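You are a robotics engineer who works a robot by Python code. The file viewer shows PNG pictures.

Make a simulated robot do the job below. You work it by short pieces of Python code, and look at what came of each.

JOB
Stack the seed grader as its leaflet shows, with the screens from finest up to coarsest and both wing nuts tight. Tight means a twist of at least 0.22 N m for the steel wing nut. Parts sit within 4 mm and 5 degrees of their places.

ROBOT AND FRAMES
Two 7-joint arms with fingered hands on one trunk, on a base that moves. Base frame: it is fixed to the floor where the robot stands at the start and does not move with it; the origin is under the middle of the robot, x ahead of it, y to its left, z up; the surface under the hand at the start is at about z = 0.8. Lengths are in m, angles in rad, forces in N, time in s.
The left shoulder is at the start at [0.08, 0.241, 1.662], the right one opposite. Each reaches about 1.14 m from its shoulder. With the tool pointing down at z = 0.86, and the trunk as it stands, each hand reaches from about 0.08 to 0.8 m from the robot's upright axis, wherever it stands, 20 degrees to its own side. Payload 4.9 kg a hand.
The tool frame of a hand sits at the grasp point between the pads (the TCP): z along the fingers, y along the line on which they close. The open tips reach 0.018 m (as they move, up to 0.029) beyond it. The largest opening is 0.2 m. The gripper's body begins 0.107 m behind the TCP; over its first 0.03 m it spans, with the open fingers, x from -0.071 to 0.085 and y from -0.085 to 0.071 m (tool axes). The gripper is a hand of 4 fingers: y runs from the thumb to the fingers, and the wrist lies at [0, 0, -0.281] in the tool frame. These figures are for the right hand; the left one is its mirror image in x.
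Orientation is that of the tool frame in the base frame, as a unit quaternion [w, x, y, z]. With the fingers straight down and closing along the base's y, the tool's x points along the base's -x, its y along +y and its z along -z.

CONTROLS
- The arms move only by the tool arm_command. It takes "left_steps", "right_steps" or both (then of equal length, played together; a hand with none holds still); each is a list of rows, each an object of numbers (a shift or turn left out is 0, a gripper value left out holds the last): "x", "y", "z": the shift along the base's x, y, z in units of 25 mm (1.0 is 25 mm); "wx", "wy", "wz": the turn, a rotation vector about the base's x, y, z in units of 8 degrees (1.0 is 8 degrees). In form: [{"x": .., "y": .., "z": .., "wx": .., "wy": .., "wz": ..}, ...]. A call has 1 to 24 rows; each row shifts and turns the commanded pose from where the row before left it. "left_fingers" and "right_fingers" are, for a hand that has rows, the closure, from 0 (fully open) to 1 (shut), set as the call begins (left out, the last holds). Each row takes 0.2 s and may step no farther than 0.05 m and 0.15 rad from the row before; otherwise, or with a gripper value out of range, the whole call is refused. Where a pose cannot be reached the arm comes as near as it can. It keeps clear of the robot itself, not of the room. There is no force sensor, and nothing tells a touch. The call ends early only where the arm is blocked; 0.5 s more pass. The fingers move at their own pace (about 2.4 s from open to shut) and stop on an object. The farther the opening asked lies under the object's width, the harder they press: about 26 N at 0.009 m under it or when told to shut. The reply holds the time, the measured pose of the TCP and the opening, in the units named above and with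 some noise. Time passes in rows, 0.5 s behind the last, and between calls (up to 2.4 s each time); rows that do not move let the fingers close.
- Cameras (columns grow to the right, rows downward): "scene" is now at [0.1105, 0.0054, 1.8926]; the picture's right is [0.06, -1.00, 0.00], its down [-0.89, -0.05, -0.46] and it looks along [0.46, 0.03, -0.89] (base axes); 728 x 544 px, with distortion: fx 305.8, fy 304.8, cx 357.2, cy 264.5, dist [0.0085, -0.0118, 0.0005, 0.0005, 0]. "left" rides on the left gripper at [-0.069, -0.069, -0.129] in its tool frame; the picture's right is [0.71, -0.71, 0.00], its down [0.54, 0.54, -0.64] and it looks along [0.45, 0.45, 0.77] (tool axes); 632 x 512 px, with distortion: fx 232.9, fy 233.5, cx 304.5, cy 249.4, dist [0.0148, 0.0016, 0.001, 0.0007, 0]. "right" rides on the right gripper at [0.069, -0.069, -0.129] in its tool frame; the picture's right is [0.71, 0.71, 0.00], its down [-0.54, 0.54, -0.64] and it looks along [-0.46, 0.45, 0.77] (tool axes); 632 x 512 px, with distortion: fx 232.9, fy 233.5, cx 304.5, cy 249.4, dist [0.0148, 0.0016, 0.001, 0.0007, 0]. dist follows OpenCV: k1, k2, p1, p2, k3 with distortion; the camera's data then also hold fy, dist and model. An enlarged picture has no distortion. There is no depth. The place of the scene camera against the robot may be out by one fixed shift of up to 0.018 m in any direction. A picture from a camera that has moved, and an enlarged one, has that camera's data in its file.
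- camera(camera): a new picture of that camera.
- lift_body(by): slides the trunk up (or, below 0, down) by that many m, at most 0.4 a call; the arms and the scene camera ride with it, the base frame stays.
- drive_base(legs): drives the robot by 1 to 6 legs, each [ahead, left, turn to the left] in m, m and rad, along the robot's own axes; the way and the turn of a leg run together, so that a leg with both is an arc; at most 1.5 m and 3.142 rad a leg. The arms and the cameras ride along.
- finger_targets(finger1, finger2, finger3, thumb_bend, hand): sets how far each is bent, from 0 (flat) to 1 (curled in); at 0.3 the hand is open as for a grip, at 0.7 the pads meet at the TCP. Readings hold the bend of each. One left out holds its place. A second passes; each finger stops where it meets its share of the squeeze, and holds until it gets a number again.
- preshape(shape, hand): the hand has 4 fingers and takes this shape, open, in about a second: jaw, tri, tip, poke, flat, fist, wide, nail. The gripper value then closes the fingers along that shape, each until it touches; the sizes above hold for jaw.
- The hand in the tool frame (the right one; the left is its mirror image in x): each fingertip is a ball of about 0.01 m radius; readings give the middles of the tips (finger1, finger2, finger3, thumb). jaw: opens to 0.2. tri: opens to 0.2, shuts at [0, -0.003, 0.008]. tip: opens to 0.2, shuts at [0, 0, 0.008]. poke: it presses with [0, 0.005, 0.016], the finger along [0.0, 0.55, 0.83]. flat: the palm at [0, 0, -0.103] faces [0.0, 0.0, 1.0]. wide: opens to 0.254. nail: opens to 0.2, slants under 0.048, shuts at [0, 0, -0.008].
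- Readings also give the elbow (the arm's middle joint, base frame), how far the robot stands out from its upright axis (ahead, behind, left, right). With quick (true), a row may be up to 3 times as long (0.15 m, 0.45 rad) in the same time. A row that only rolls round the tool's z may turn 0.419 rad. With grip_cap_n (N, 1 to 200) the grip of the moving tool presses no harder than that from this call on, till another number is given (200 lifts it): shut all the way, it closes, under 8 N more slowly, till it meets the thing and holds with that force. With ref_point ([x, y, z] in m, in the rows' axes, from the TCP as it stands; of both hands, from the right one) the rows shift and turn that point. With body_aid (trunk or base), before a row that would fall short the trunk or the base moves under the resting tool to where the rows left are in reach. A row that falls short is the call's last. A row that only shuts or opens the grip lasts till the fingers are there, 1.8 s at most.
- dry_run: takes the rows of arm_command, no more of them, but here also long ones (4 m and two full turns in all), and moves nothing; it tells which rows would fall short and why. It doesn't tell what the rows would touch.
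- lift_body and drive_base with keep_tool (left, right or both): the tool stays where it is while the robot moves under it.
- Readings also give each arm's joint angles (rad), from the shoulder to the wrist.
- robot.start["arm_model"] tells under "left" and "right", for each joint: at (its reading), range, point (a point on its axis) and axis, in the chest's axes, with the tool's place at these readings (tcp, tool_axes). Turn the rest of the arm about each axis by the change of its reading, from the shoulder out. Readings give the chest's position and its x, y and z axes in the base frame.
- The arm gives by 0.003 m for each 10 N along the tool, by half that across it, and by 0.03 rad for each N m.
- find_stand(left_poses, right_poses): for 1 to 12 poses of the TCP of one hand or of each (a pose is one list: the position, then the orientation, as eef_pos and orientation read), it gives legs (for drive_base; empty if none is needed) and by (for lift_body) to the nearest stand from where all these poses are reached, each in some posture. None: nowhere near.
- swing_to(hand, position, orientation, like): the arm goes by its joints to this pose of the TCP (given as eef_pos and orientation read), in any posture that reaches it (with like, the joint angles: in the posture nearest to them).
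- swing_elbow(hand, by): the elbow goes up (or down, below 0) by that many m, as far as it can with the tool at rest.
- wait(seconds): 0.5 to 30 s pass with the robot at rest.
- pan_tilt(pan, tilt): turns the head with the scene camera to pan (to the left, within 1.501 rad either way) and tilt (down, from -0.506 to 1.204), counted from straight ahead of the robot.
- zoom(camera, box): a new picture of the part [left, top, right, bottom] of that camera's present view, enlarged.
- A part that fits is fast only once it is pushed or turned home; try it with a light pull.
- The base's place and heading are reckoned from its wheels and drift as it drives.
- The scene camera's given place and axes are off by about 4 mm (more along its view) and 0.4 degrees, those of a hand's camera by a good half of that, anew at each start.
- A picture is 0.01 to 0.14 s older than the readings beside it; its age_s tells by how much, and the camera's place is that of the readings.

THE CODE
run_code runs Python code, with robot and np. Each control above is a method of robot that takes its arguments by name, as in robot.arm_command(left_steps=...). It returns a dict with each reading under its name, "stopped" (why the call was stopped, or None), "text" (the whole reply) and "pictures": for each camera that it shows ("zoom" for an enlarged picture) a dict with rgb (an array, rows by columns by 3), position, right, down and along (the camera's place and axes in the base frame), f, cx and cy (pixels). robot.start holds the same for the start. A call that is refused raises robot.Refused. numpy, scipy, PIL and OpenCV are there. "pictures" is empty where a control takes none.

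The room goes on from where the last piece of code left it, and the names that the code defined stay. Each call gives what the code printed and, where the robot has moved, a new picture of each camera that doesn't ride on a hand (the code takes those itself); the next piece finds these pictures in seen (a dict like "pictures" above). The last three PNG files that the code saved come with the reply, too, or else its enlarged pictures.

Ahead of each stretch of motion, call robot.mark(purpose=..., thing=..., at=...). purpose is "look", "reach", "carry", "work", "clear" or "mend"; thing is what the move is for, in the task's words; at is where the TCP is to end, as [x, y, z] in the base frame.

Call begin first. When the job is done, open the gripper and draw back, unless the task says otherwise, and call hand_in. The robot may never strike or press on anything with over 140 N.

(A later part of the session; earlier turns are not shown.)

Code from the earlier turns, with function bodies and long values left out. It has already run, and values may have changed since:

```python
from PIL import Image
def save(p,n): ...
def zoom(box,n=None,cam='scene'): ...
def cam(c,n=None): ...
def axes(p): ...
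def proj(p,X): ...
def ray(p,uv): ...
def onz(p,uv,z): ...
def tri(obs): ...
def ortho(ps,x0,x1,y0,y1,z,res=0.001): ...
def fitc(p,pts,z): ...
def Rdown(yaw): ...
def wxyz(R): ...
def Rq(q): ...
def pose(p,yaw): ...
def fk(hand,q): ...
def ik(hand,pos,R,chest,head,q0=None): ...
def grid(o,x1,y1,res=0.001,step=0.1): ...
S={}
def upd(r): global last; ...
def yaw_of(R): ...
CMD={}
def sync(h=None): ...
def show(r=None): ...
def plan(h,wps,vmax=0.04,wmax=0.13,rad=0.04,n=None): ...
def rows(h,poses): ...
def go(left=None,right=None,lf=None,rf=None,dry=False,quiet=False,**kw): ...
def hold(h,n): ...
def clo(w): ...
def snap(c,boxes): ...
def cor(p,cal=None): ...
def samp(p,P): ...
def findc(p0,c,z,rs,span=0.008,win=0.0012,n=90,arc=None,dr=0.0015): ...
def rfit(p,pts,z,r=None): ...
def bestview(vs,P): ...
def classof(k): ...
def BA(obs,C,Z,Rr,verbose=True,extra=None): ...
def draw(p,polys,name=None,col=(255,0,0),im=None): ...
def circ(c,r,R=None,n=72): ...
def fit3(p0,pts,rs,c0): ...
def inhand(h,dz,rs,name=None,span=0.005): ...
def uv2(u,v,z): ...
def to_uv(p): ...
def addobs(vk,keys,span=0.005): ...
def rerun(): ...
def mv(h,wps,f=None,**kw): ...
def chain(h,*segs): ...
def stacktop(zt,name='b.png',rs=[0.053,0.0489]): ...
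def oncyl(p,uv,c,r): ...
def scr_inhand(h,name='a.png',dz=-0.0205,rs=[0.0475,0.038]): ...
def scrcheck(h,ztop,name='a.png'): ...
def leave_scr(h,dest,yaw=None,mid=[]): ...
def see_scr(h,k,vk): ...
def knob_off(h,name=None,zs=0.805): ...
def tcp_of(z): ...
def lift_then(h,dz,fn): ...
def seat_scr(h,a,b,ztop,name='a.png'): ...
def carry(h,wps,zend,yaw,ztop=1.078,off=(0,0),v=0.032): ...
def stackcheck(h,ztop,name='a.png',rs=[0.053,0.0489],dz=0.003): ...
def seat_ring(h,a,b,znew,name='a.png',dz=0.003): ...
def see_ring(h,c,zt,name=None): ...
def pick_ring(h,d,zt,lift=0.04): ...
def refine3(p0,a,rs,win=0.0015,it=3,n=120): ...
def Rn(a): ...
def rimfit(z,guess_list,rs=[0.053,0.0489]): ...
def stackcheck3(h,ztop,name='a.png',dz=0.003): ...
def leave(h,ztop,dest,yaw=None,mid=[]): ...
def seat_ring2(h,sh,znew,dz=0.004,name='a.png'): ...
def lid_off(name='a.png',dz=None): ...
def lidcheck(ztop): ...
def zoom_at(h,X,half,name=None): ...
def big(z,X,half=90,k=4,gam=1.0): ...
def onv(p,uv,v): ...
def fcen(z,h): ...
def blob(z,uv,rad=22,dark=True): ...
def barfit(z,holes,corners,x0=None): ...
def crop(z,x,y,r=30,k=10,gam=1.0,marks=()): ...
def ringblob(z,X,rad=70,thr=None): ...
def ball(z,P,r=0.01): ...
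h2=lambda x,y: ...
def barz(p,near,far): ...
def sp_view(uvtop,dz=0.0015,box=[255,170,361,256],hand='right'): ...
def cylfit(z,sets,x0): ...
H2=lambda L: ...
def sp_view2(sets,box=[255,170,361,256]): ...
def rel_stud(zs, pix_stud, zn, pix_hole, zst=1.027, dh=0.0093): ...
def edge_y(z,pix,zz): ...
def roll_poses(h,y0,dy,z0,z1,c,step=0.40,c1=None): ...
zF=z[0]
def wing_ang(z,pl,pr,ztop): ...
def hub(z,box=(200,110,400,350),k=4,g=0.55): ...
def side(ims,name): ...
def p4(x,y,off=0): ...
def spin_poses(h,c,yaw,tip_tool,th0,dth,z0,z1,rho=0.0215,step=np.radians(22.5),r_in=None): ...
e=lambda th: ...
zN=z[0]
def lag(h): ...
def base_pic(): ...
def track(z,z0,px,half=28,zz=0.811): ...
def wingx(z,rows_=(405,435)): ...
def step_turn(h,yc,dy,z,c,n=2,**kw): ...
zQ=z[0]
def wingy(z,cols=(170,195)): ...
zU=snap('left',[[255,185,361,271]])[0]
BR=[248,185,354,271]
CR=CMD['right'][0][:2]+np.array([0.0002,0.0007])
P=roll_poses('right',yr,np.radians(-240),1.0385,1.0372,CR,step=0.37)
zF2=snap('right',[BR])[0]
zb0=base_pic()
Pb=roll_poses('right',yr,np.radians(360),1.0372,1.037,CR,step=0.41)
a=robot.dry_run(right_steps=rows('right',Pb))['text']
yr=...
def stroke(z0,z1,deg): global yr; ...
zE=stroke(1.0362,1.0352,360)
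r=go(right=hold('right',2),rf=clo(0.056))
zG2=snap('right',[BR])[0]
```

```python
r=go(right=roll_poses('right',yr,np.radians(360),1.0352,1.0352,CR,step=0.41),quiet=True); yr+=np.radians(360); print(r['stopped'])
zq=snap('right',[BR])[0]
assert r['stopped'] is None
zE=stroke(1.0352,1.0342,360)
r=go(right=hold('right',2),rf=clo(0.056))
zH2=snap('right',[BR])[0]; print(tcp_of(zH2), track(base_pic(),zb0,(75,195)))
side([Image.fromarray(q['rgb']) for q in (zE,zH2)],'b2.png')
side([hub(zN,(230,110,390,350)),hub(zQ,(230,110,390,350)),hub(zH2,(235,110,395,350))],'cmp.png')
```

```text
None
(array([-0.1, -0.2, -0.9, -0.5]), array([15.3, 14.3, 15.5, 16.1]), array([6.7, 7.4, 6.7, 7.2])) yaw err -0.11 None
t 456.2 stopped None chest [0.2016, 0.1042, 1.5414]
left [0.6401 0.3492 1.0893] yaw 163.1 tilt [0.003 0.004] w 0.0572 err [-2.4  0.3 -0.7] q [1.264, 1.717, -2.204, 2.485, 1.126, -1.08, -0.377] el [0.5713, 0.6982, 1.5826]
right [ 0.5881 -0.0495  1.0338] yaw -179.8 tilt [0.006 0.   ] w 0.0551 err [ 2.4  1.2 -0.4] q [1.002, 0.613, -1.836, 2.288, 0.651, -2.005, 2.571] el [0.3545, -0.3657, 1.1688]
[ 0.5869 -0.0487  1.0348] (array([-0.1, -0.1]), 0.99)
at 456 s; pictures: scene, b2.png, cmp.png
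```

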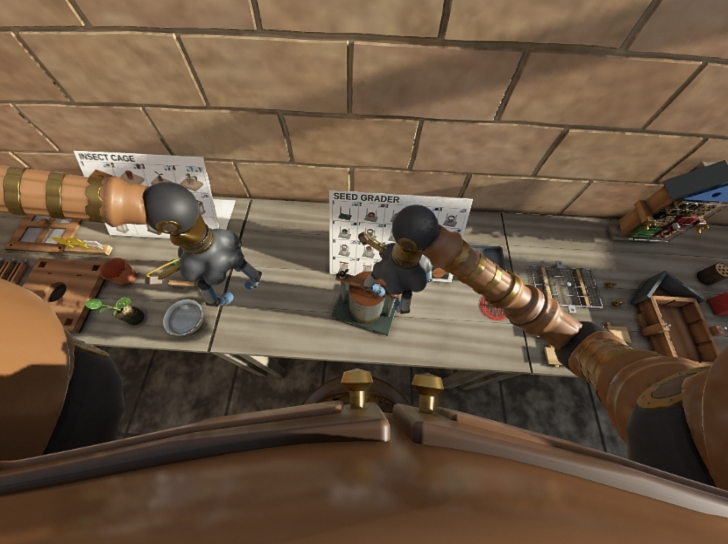

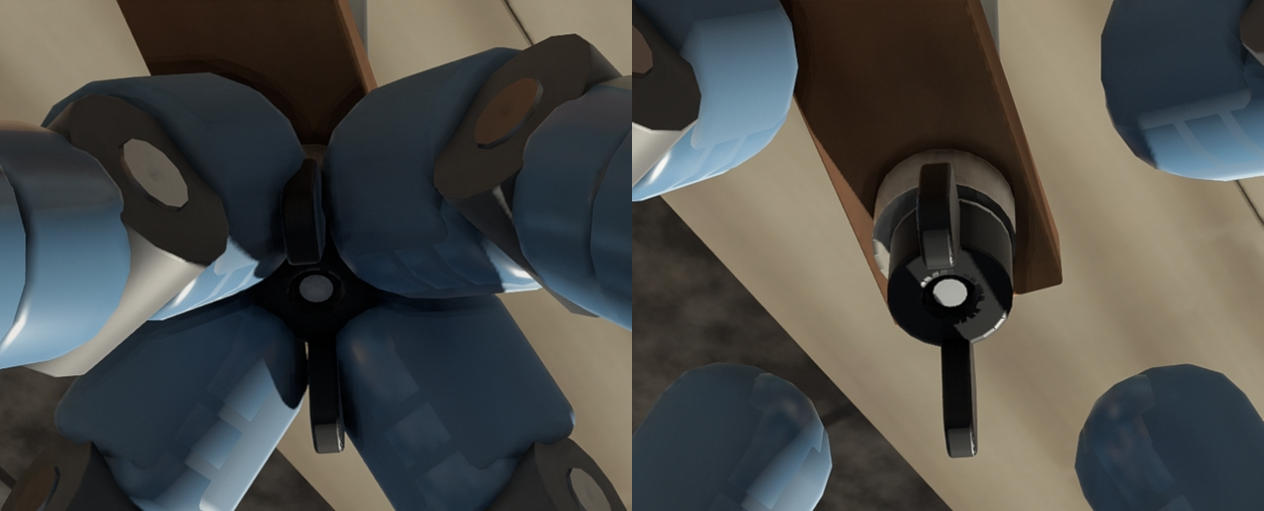

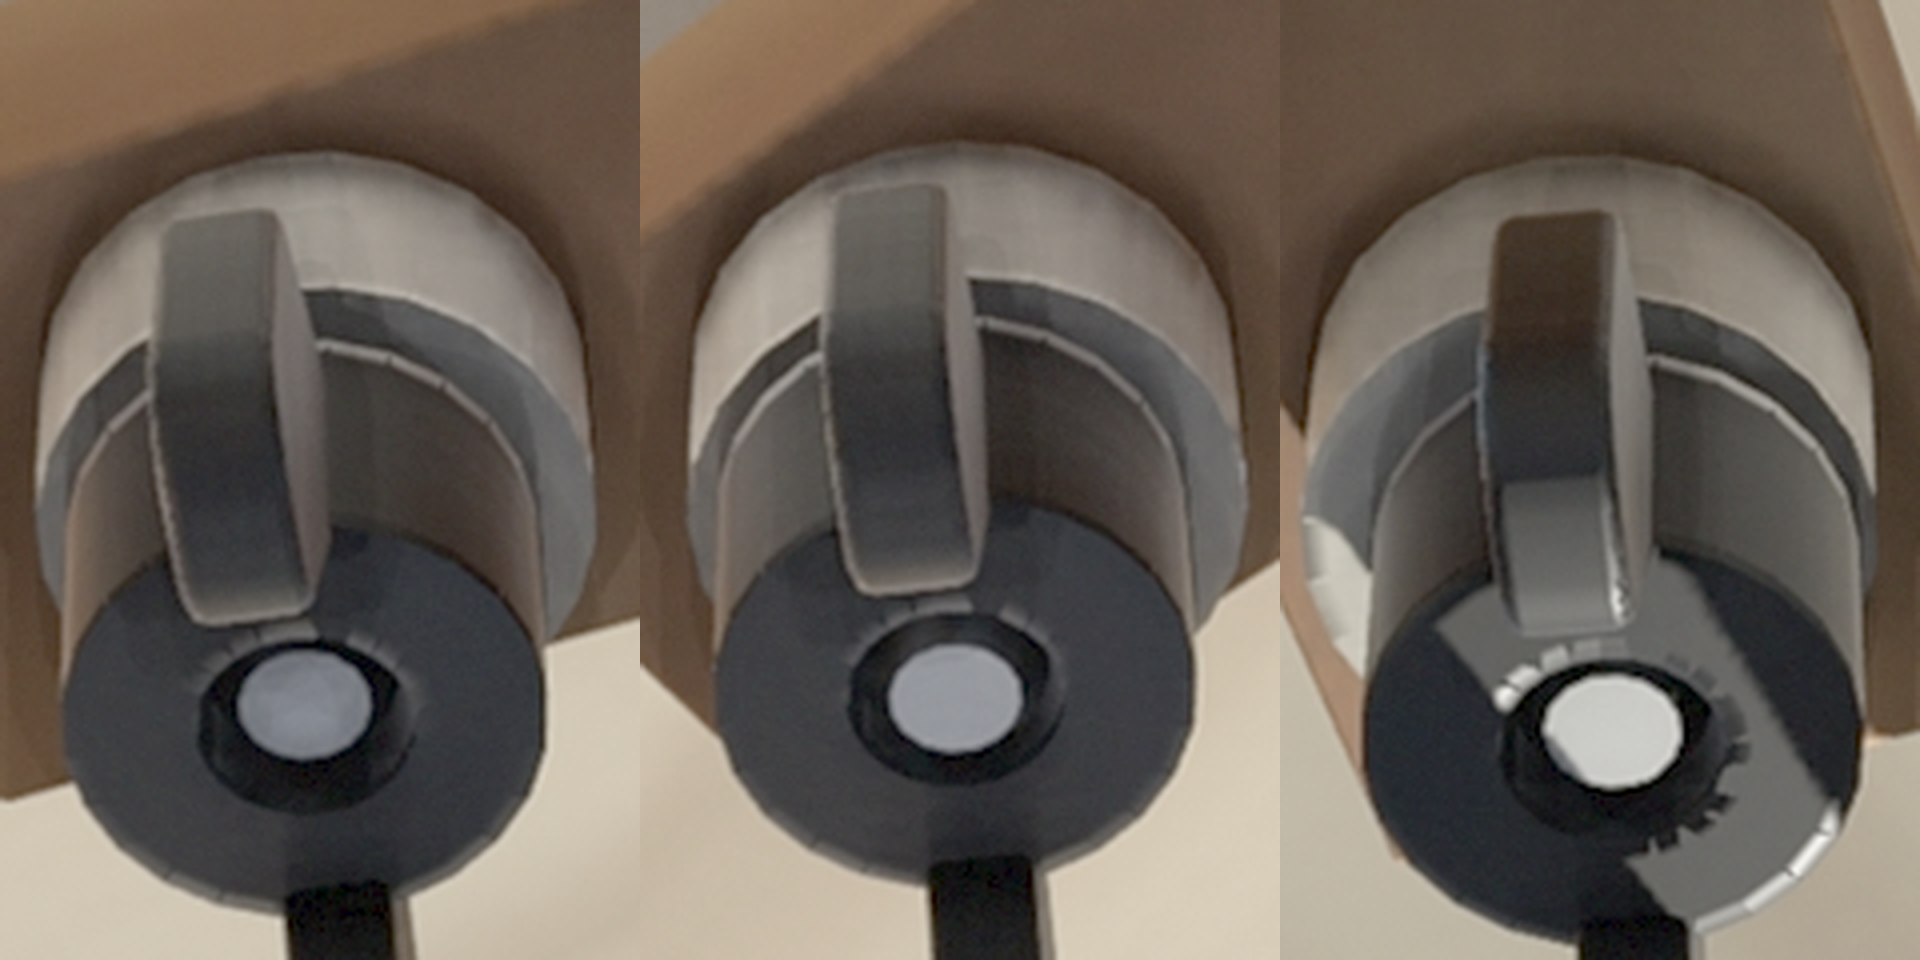

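```python
r=go(right=roll_poses('right',yr,np.radians(360),1.0342,1.0342,CR,step=0.41),quiet=True); yr+=np.radians(360); print(r['stopped'])
assert r['stopped'] is None
zE=stroke(1.0342,1.0338,310)
print(track(base_pic(),zb0,(75,195)))
Image.fromarray(zE['rgb']).resize((1264,1022),Image.LANCZOS).save('b2.png')
```

```text
None
(array([-0.7, -0.1, -1.1, -0.7]), array([15.7, 15.9, 14.3, 16.4]), array([7. , 7.1, 7.3, 8. ])) yaw err -0.2 None
(array([-0.,  0.]), 0.99)
at 465 s; pictures: scene, b2.png
```

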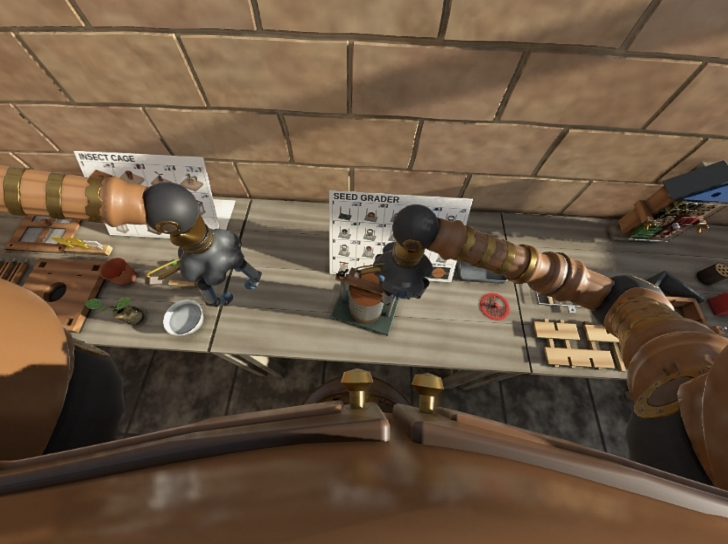

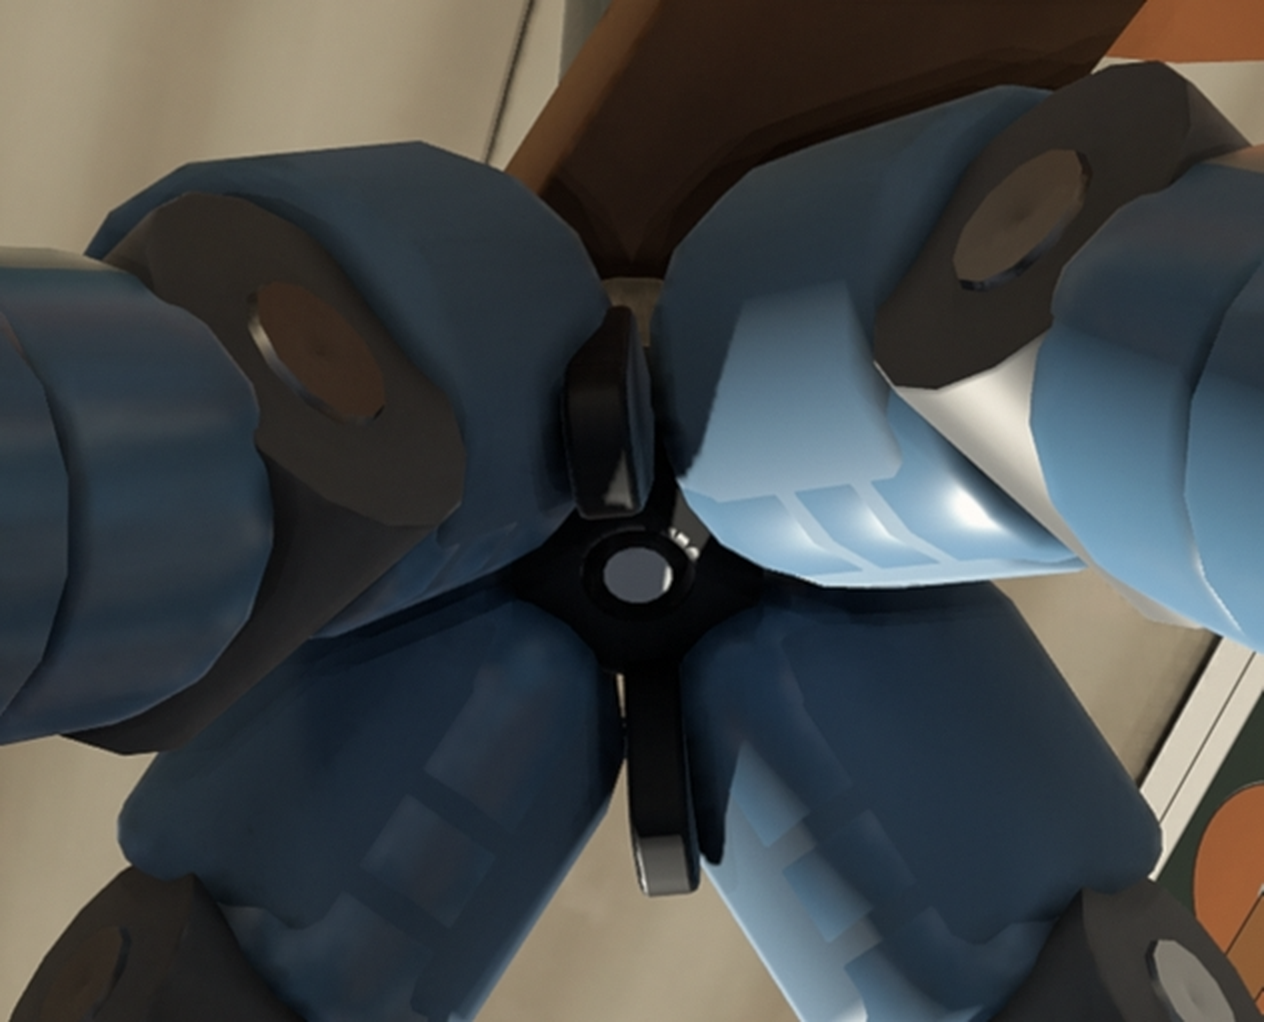

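```python
r=go(right=roll_poses('right',yr,np.radians(-58),1.0338,1.0338,CR,step=0.34),quiet=True); yr-=np.radians(58)
print(lag('right'), 'yaw err',round((np.degrees(yaw_of(S['right']['R'])-yr)+180)%360-180,2), r['stopped'],S['right']['q'],[l for l in r['text'].split('\n') if 'allow' in l])
zE=snap('right',[BR])[0]
r=go(right=hold('right',2),rf=clo(0.056),quiet=True)
zI2=snap('right',[BR])[0]; print(tcp_of(zI2), track(base_pic(),zb0,(75,195)))
side([Image.fromarray(q['rgb']) for q in (zE,zI2)],'b2.png')
side([hub(zQ,(230,110,390,350)),hub(zI2,(235,110,395,350)),hub(zU,(240,110,400,350))],'cmp.png')
```

```text
(array([-0.7, -0.1,  0.3, -0. ]), array([15.7, 15.9, 15.2, 14.9]), array([7. , 7.1, 7.1, 8.5])) yaw err -0.15 None [1.009, 0.602, -1.836, 2.288, 0.644, -2.011, 2.707] ["right joints allow a turn about the tool's z of: [0.175, -6.283]"]
[ 0.5877 -0.0493  1.033 ] (array([-0. , -0.1]), 0.99)
at 468 s; pictures: scene, b2.png, cmp.png
```

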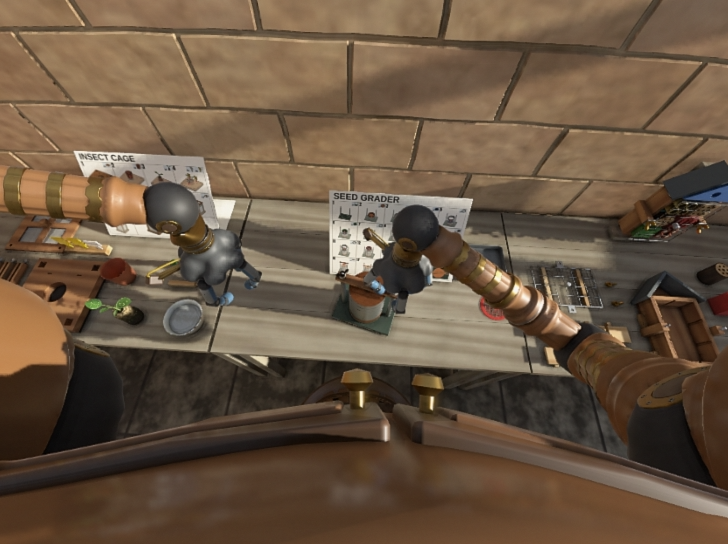

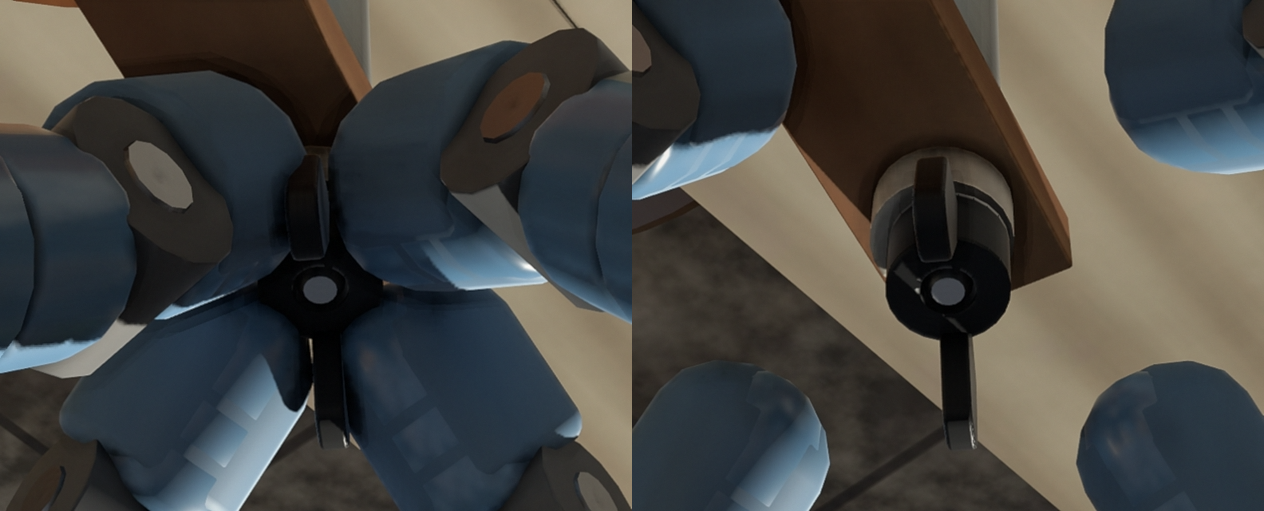

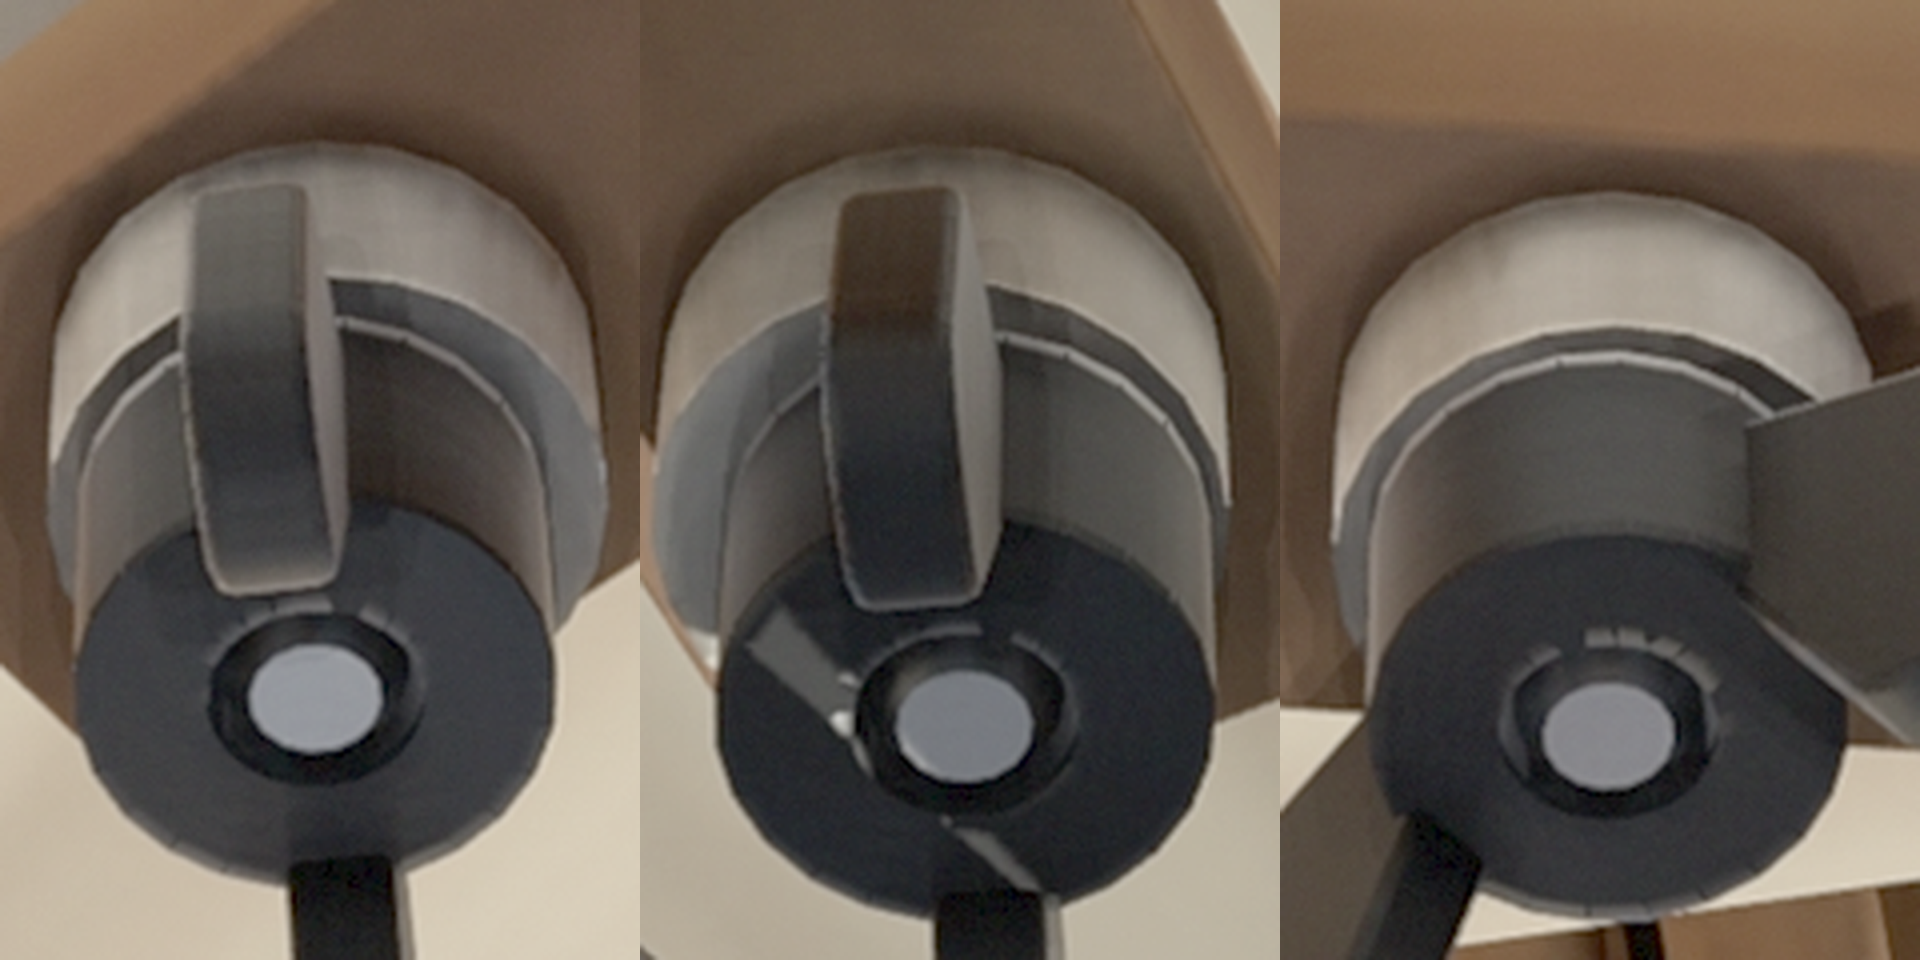

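```python
r=go(right=roll_poses('right',yr,np.radians(360),1.0338,1.0338,CR,step=0.41),quiet=True); yr+=np.radians(360); print(r['stopped'])
assert r['stopped'] is None
yr_s=yr
zE=stroke(1.0338,1.0338,50); hist=[zE]
zb0=base_pic()
def report(h,y):
    zq=snap(h,[BR])[0]; zb=base_pic()
    print(round(np.degrees(y-yr_s)),'yaw err',round((np.degrees(yaw_of(S[h]['R'])-y)+180)%360-180,2),'base',track(zb,zb0,(75,195)),track(zb,zb0,(570,360)),lag(h),'err',np.round((S[h]['p']-CMD[h][0])*1000,1))
    return zq
for i in range(3):
    yr=step_turn('right',yr,np.radians(-20),1.0338,CR)
    hist.append(report('right',yr))
    if abs(lag('right')[0]).max()>3: break
o=Image.new('RGB',(1264,1022))
for i,q in enumerate(hist): o.paste(Image.fromarray(q['rgb']),((i%2)*632,(i//2)*511))
o.save('cmp.png')
```

```text
None
(array([-0. ,  0.9, -0.6,  0.3]), array([14.6, 15.8, 14.8, 15.5]), array([6.7, 7. , 7.2, 7.4])) yaw err 0.26 None
-70 yaw err 0.18 base (array([-0. , -0.1]), 0.99) (array([ 0. , -0.1]), 1.0) (array([ 0.4,  0.4, -0.5,  0.3]), array([15.2, 15.9, 15.9, 15.5]), array([6.2, 6.1, 7.2, 7.4])) err [ 0.7 -0.4 -0.1]
-90 yaw err -0.03 base (array([0. , 0.1]), 0.99) (array([0. , 0.1]), 1.0) (array([ 0.4,  0.5, -0.4,  0.5]), array([15.2, 15.4, 15.7, 15.9]), array([6.2, 7.5, 7.4, 7.2])) err [ 1.2 -0.2 -0.1]
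-110 yaw err 0.1 base (array([ 0. , -0.1]), 0.99) (array([ 0. , -0.1]), 1.0) (array([0.4, 1.4, 0.1, 0.5]), array([15.2, 17.2, 14.4, 15.9]), array([6.2, 6.4, 7. , 7.2])) err [1.3 0.6 2. ]
at 477 s; pictures: scene, cmp.png
```

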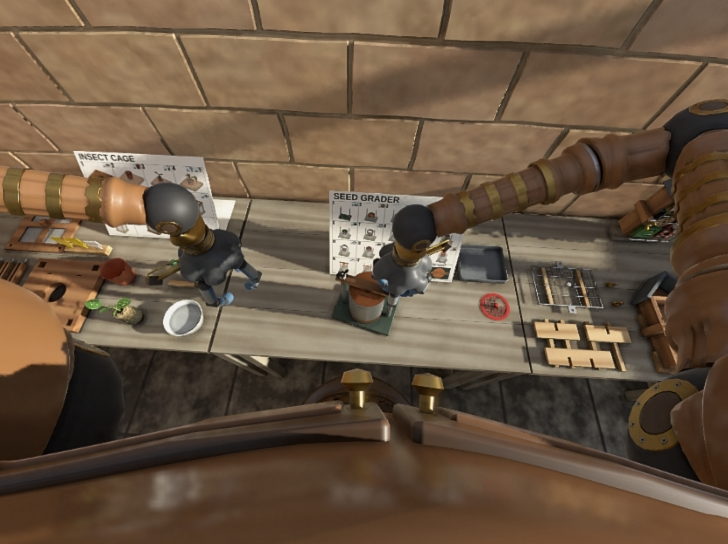

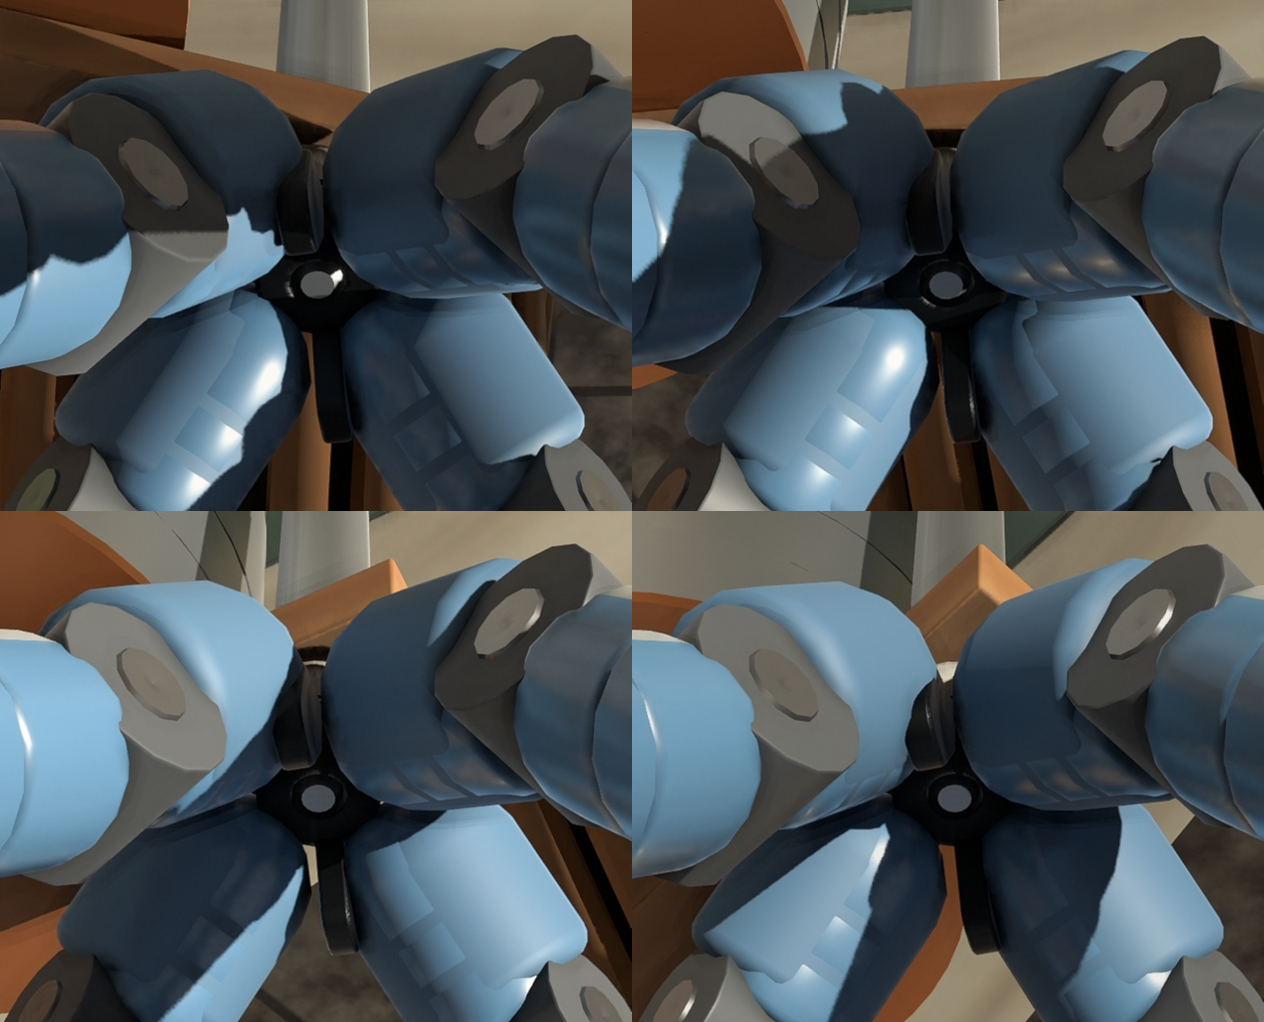

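```python
robot.mark(purpose="work",thing="right wing nut",at=[CR[0],CR[1],1.0338])
hist=[]
ztop0=snap('scene',[[320,255,420,330]])[0]
for i in range(3):
    yr=step_turn('right',yr,np.radians(-20),1.0338,CR,rf=clo(0.008),grip_cap_n=15)
    hist.append(report('right',yr)); zt=snap('scene',[[320,255,420,330]])[0]
    tt=track(zt,ztop0,(164,138),half=35,zz=1.027); print('   top',tt, S['right']['q'])
    if abs(lag('right')[0]).max()>8 or np.linalg.norm(tt[0])>3: break
o=Image.new('RGB',(1264,1022))
for i,q in enumerate(hist): o.paste(Image.fromarray(q['rgb']),((i%2)*632,(i//2)*511))
o.save('cmp.png')
```

```text
-130 yaw err 0.31 base (array([ 0. , -0.2]), 0.99) (array([-0.2, -0.1]), 0.99) (array([-0.5,  2. ,  0.2, -0. ]), array([14.4, 17. , 13.6, 15. ]), array([6.1, 6.1, 7. , 7.2])) err [1.5 0.5 1.5]
   top (array([-0.2, -0.1]), 0.77) [0.614, 1.419, -2.11, 2.29, 1.082, -1.285, -0.719]
-150 yaw err 0.37 base (array([0.1, 0. ]), 0.99) (array([0.2, 0. ]), 0.99) (array([ 0.2,  4.4, -0.2, -0. ]), array([15.3, 15.5, 12.8, 15. ]), array([5.7, 6.2, 4.9, 7.2])) err [ 2.1 -0.4  0.4]
   top (array([-0.2,  0.2]), 0.77) [0.653, 1.351, -2.073, 2.286, 1.065, -1.358, -0.415]
-170 yaw err 0.64 base (array([ 1.1, -0.3]), 0.98) (array([-2.5,  1.7]), 0.99) (array([ 2.3, 10.8,  2.3, -0. ]), array([18.1, 18.3,  8.1, 15. ]), array([7.1, 5.9, 0.6, 7.2])) err [3.7 0.6 1.3]
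   top (array([ 0. , -0.8]), 0.75) [0.691, 1.283, -2.04, 2.29, 1.038, -1.431, -0.113]
at 480 s; pictures: scene, cmp.png
```

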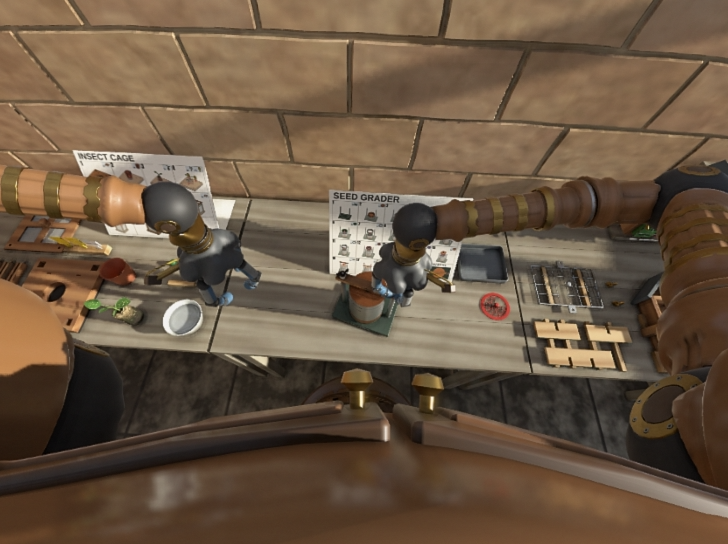

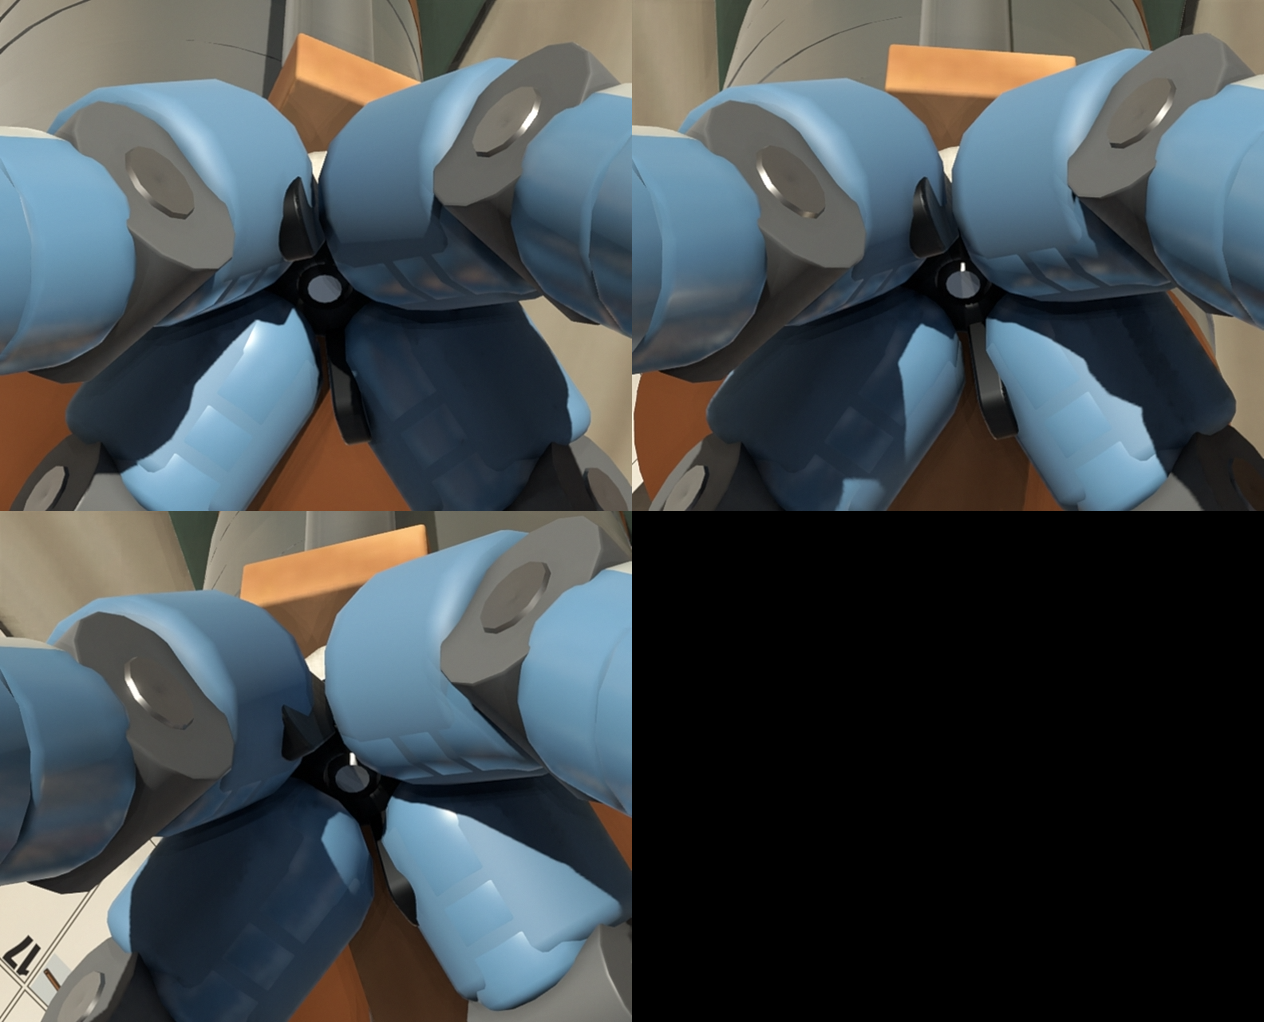

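```python
q_before=np.array(S['right']['q']); yb=yaw_of(S['right']['R']); zw0=snap('right',[[150,20,470,279]])[0]
r=go(right=hold('right',3),rf=clo(0.056))
print('dq',np.array(S['right']['q'])-q_before,'dyaw',np.degrees(yaw_of(S['right']['R'])-yb), lag('right'))
zV=snap('right',[BR])[0]; zw1=snap('right',[[150,20,470,279]])[0]
zb=base_pic(); print(track(zb,zb0,(75,195)),track(zb,zb0,(570,360)))
Image.fromarray(zV['rgb']).resize((1264,1022),Image.LANCZOS).save('b2.png')
side([Image.fromarray(q['rgb']) for q in (zw0,zw1)],'cmp2.png')
side([hub(zI2,(235,110,395,350)),hub(zV,(235,110,395,350)),hub(zU,(240,110,400,350))],'cmp.png')
```

```text
t 481.2 stopped None chest [0.2022, 0.1048, 1.5399]
left [0.6401 0.3492 1.0893] yaw 163.1 tilt [0.003 0.004] w 0.0572 err [-2.4  0.3 -0.7] q [1.267, 1.721, -2.201, 2.489, 1.127, -1.08, -0.377] el [0.5685, 0.6964, 1.5822]
right [ 0.5871 -0.0508  1.0344] yaw 2.1 tilt [-0.006 -0.002] w 0.0564 err [ 1.4 -0.1  0.6] q [0.691, 1.279, -2.04, 2.288, 1.042, -1.435, -0.103] el [0.5205, -0.4524, 1.3942]
dq [ 0.    -0.004  0.    -0.002  0.004 -0.004  0.01 ] dyaw -0.5730428730092374 (array([ 0.6,  0.3, -0.2,  0.4]), array([37.6, 37.8, 37.9, 38.2]), array([8.4, 8. , 8.1, 7.5]))
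(array([ 1.1, -0.2]), 0.99) (array([-2.5,  1.7]), 0.99)
at 481 s; pictures: scene, b2.png, cmp2.png, cmp.png
```

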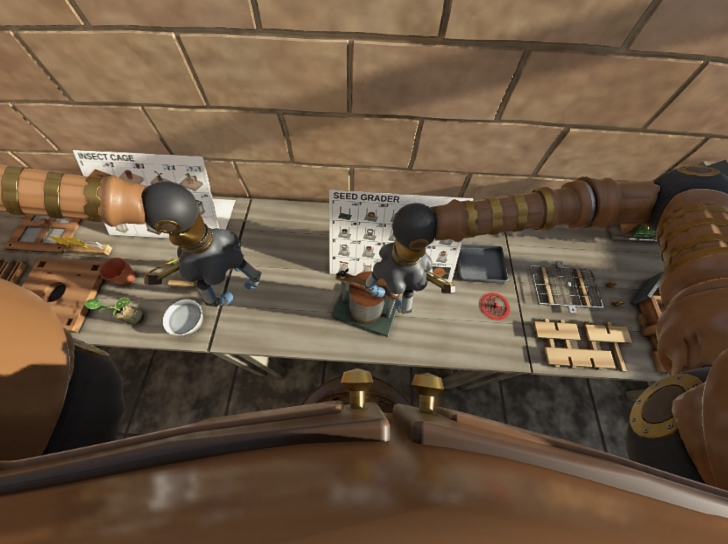

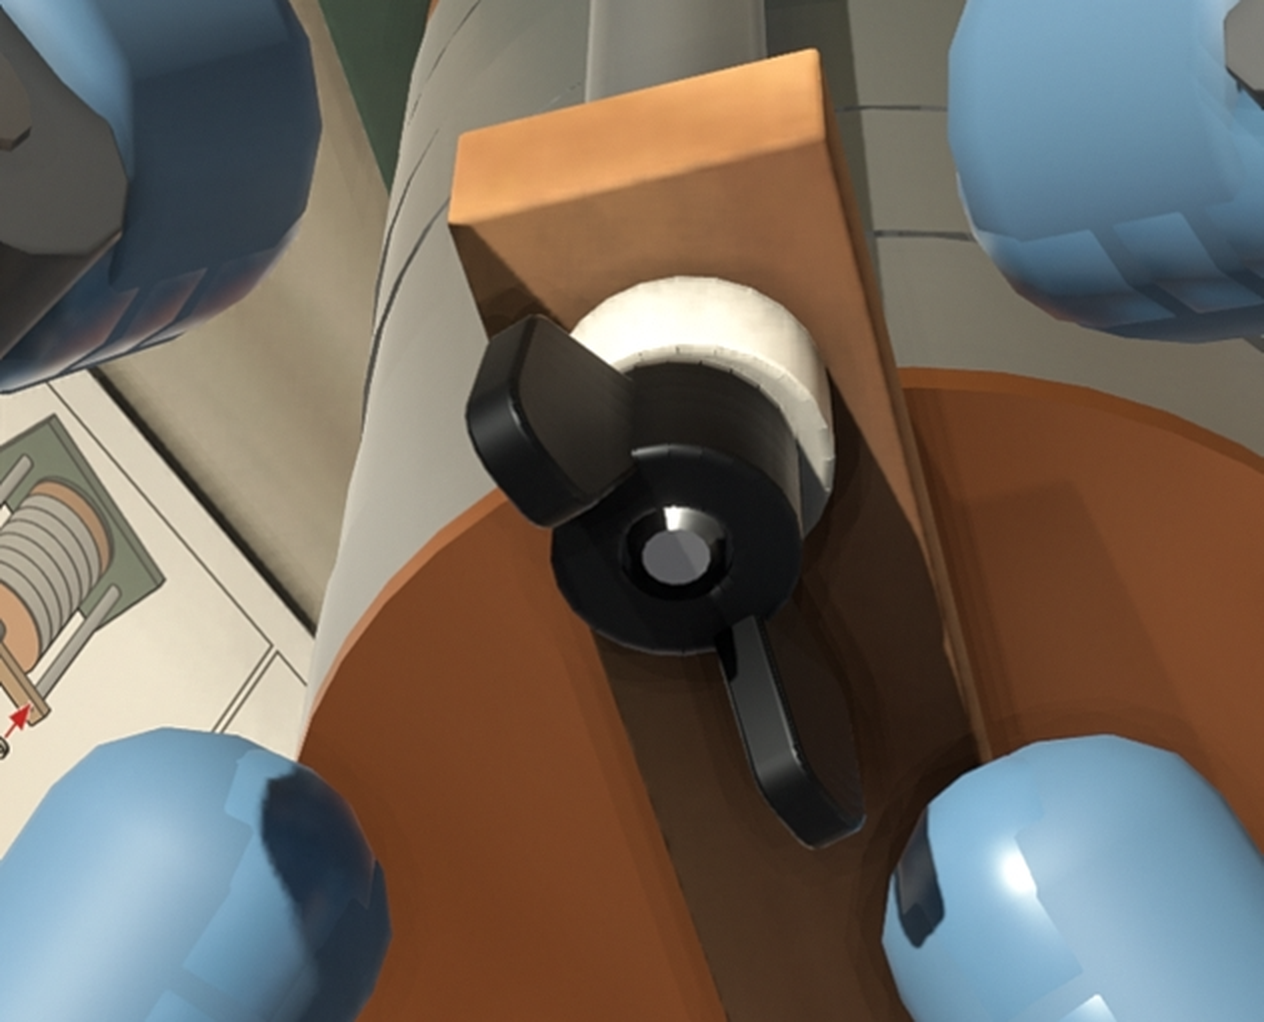

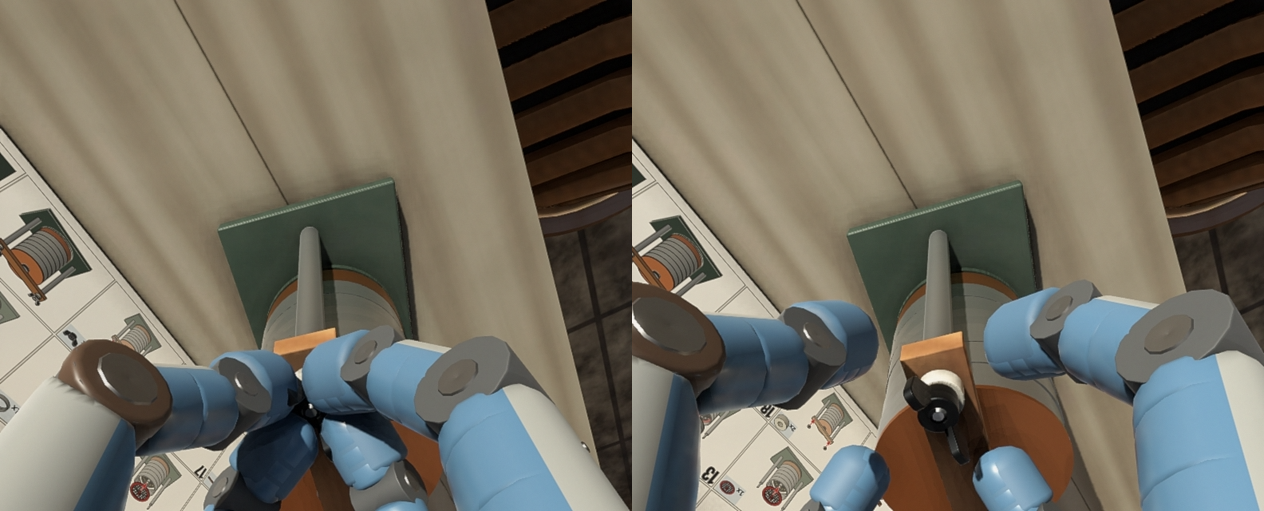

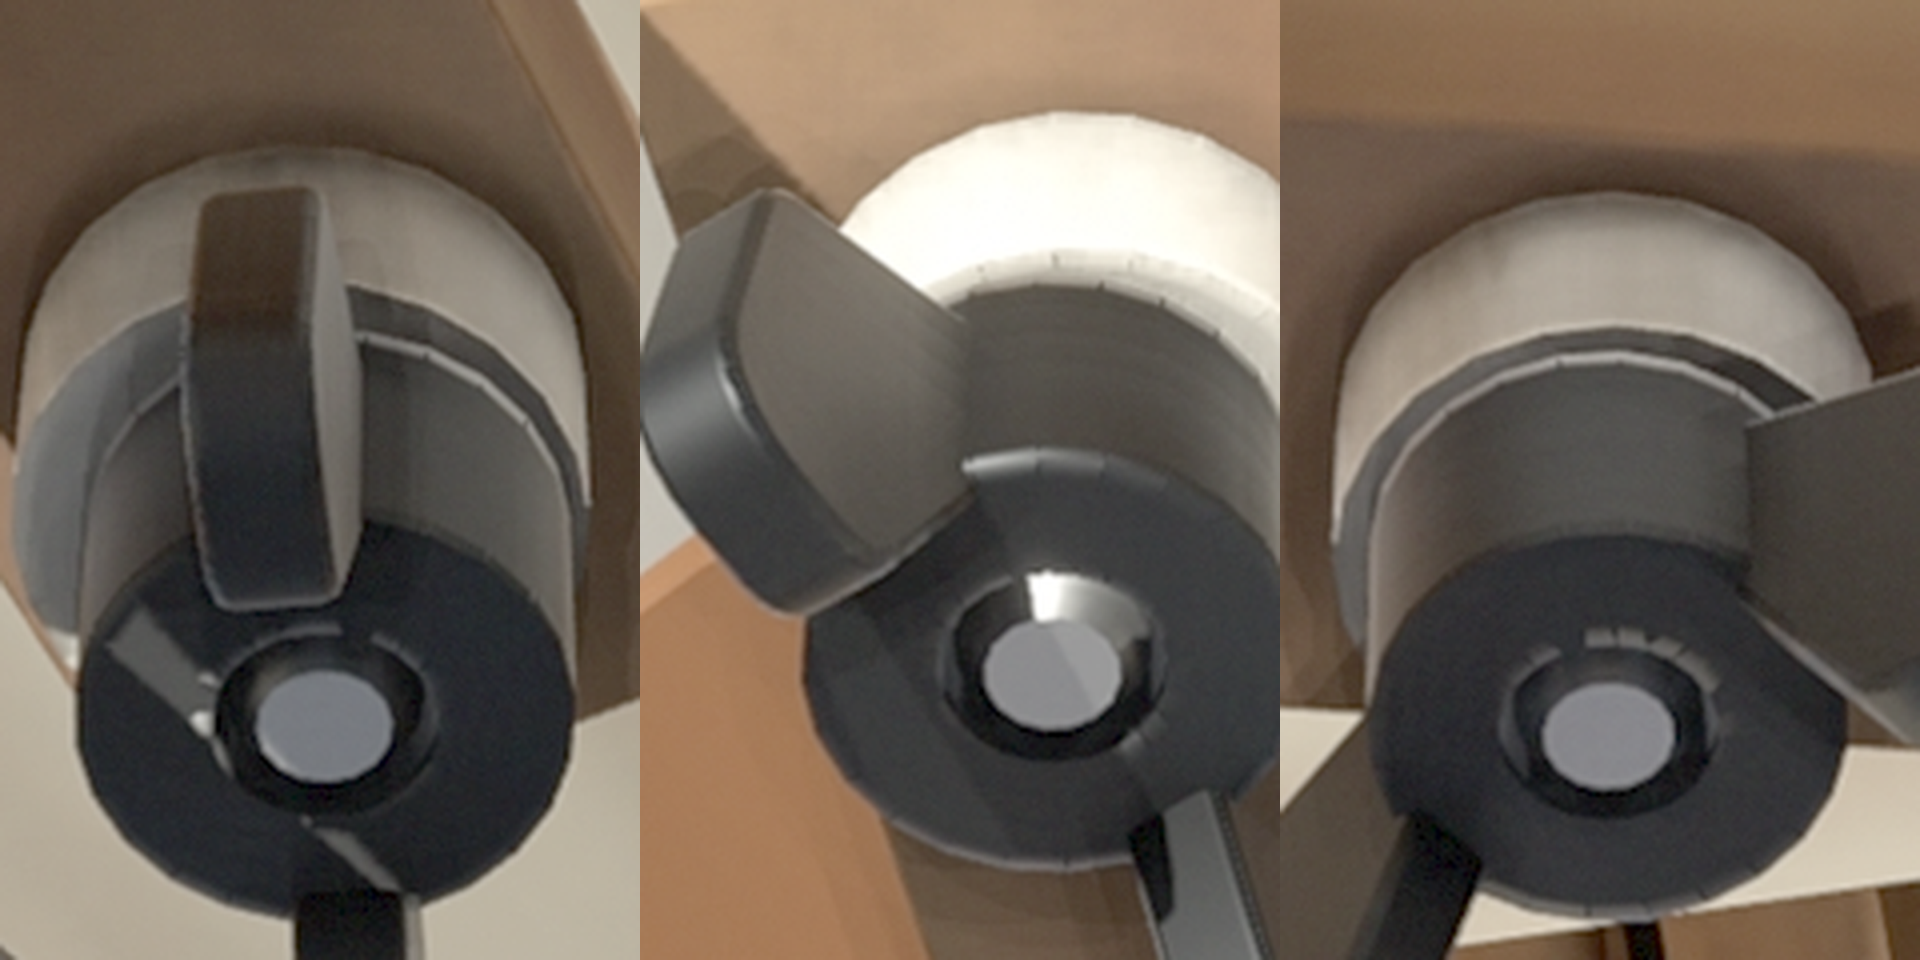

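```python
t=tcp_of(zV); X=onz(cor(zV),[h2(677,552)],t[2]-0.0085); d=(X-fcen(zV,'right'))[:2]; print(d*1000)
wa0=wing_ang(zV,(522,470),(800,790),t[2]-0.001); print('wing',wa0, np.degrees(yr))
CR2=CR+np.array([-0.0022,0.0010])
def lever_pose(y,back=0.0,z=1.034):
    R=Rdown(y); off=R.apply([0.0135+back,-0.0135,0])[:2]      # nut centre from the TCP
    return (np.r_[CR2-off,z],R)
P=[((CMD['right'][0]+lever_pose(yr)[0])/2+[0.002,0,0],Rdown(yr)),lever_pose(yr)]
robot.mark(purpose="work",thing="right wing nut",at=lever_pose(yr)[0].tolist())
r=go(right=P,quiet=True,grip_cap_n=200)
r=go(right=[lever_pose(yr)]+[lever_pose(yr-np.radians(6))]+[lever_pose(yr-np.radians(12))],rf=clo(0.034)); yr-=np.radians(12)
print(lag('right'))
BR2=[235,165,341,251]
zq=snap('right',[BR2])[0]; Image.fromarray(zq['rgb']).resize((1264,1022),Image.LANCZOS).save('b2.png')
```

```text
[-2.6038  1.1762]
wing (np.float64(81.90223194116916), np.float64(0.028148562642851614)) 2.0000000000000093
t 483.9 stopped None chest [0.2014, 0.105, 1.5422]
left [0.64   0.3491 1.0894] yaw 163.1 tilt [0.003 0.004] w 0.0572 err [-2.5  0.2 -0.6] q [1.265, 1.716, -2.206, 2.485, 1.121, -1.08, -0.377] el [0.5704, 0.6998, 1.5836]
right [ 0.5999 -0.0389  1.0335] yaw -10.0 tilt [-0.008 -0.001] w 0.0341 err [ 0.8 -0.1 -0.5] q [0.674, 1.23, -2.002, 2.244, 1.042, -1.473, 0.075] el [0.5208, -0.4395, 1.3791]
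(array([ 0.1, -0.2, -0.5, -0. ]), array([26.5, 26.6, 26.2, 26.4]), array([8.1, 8.4, 7.6, 8.2]))
at 484 s; pictures: scene, b2.png
```

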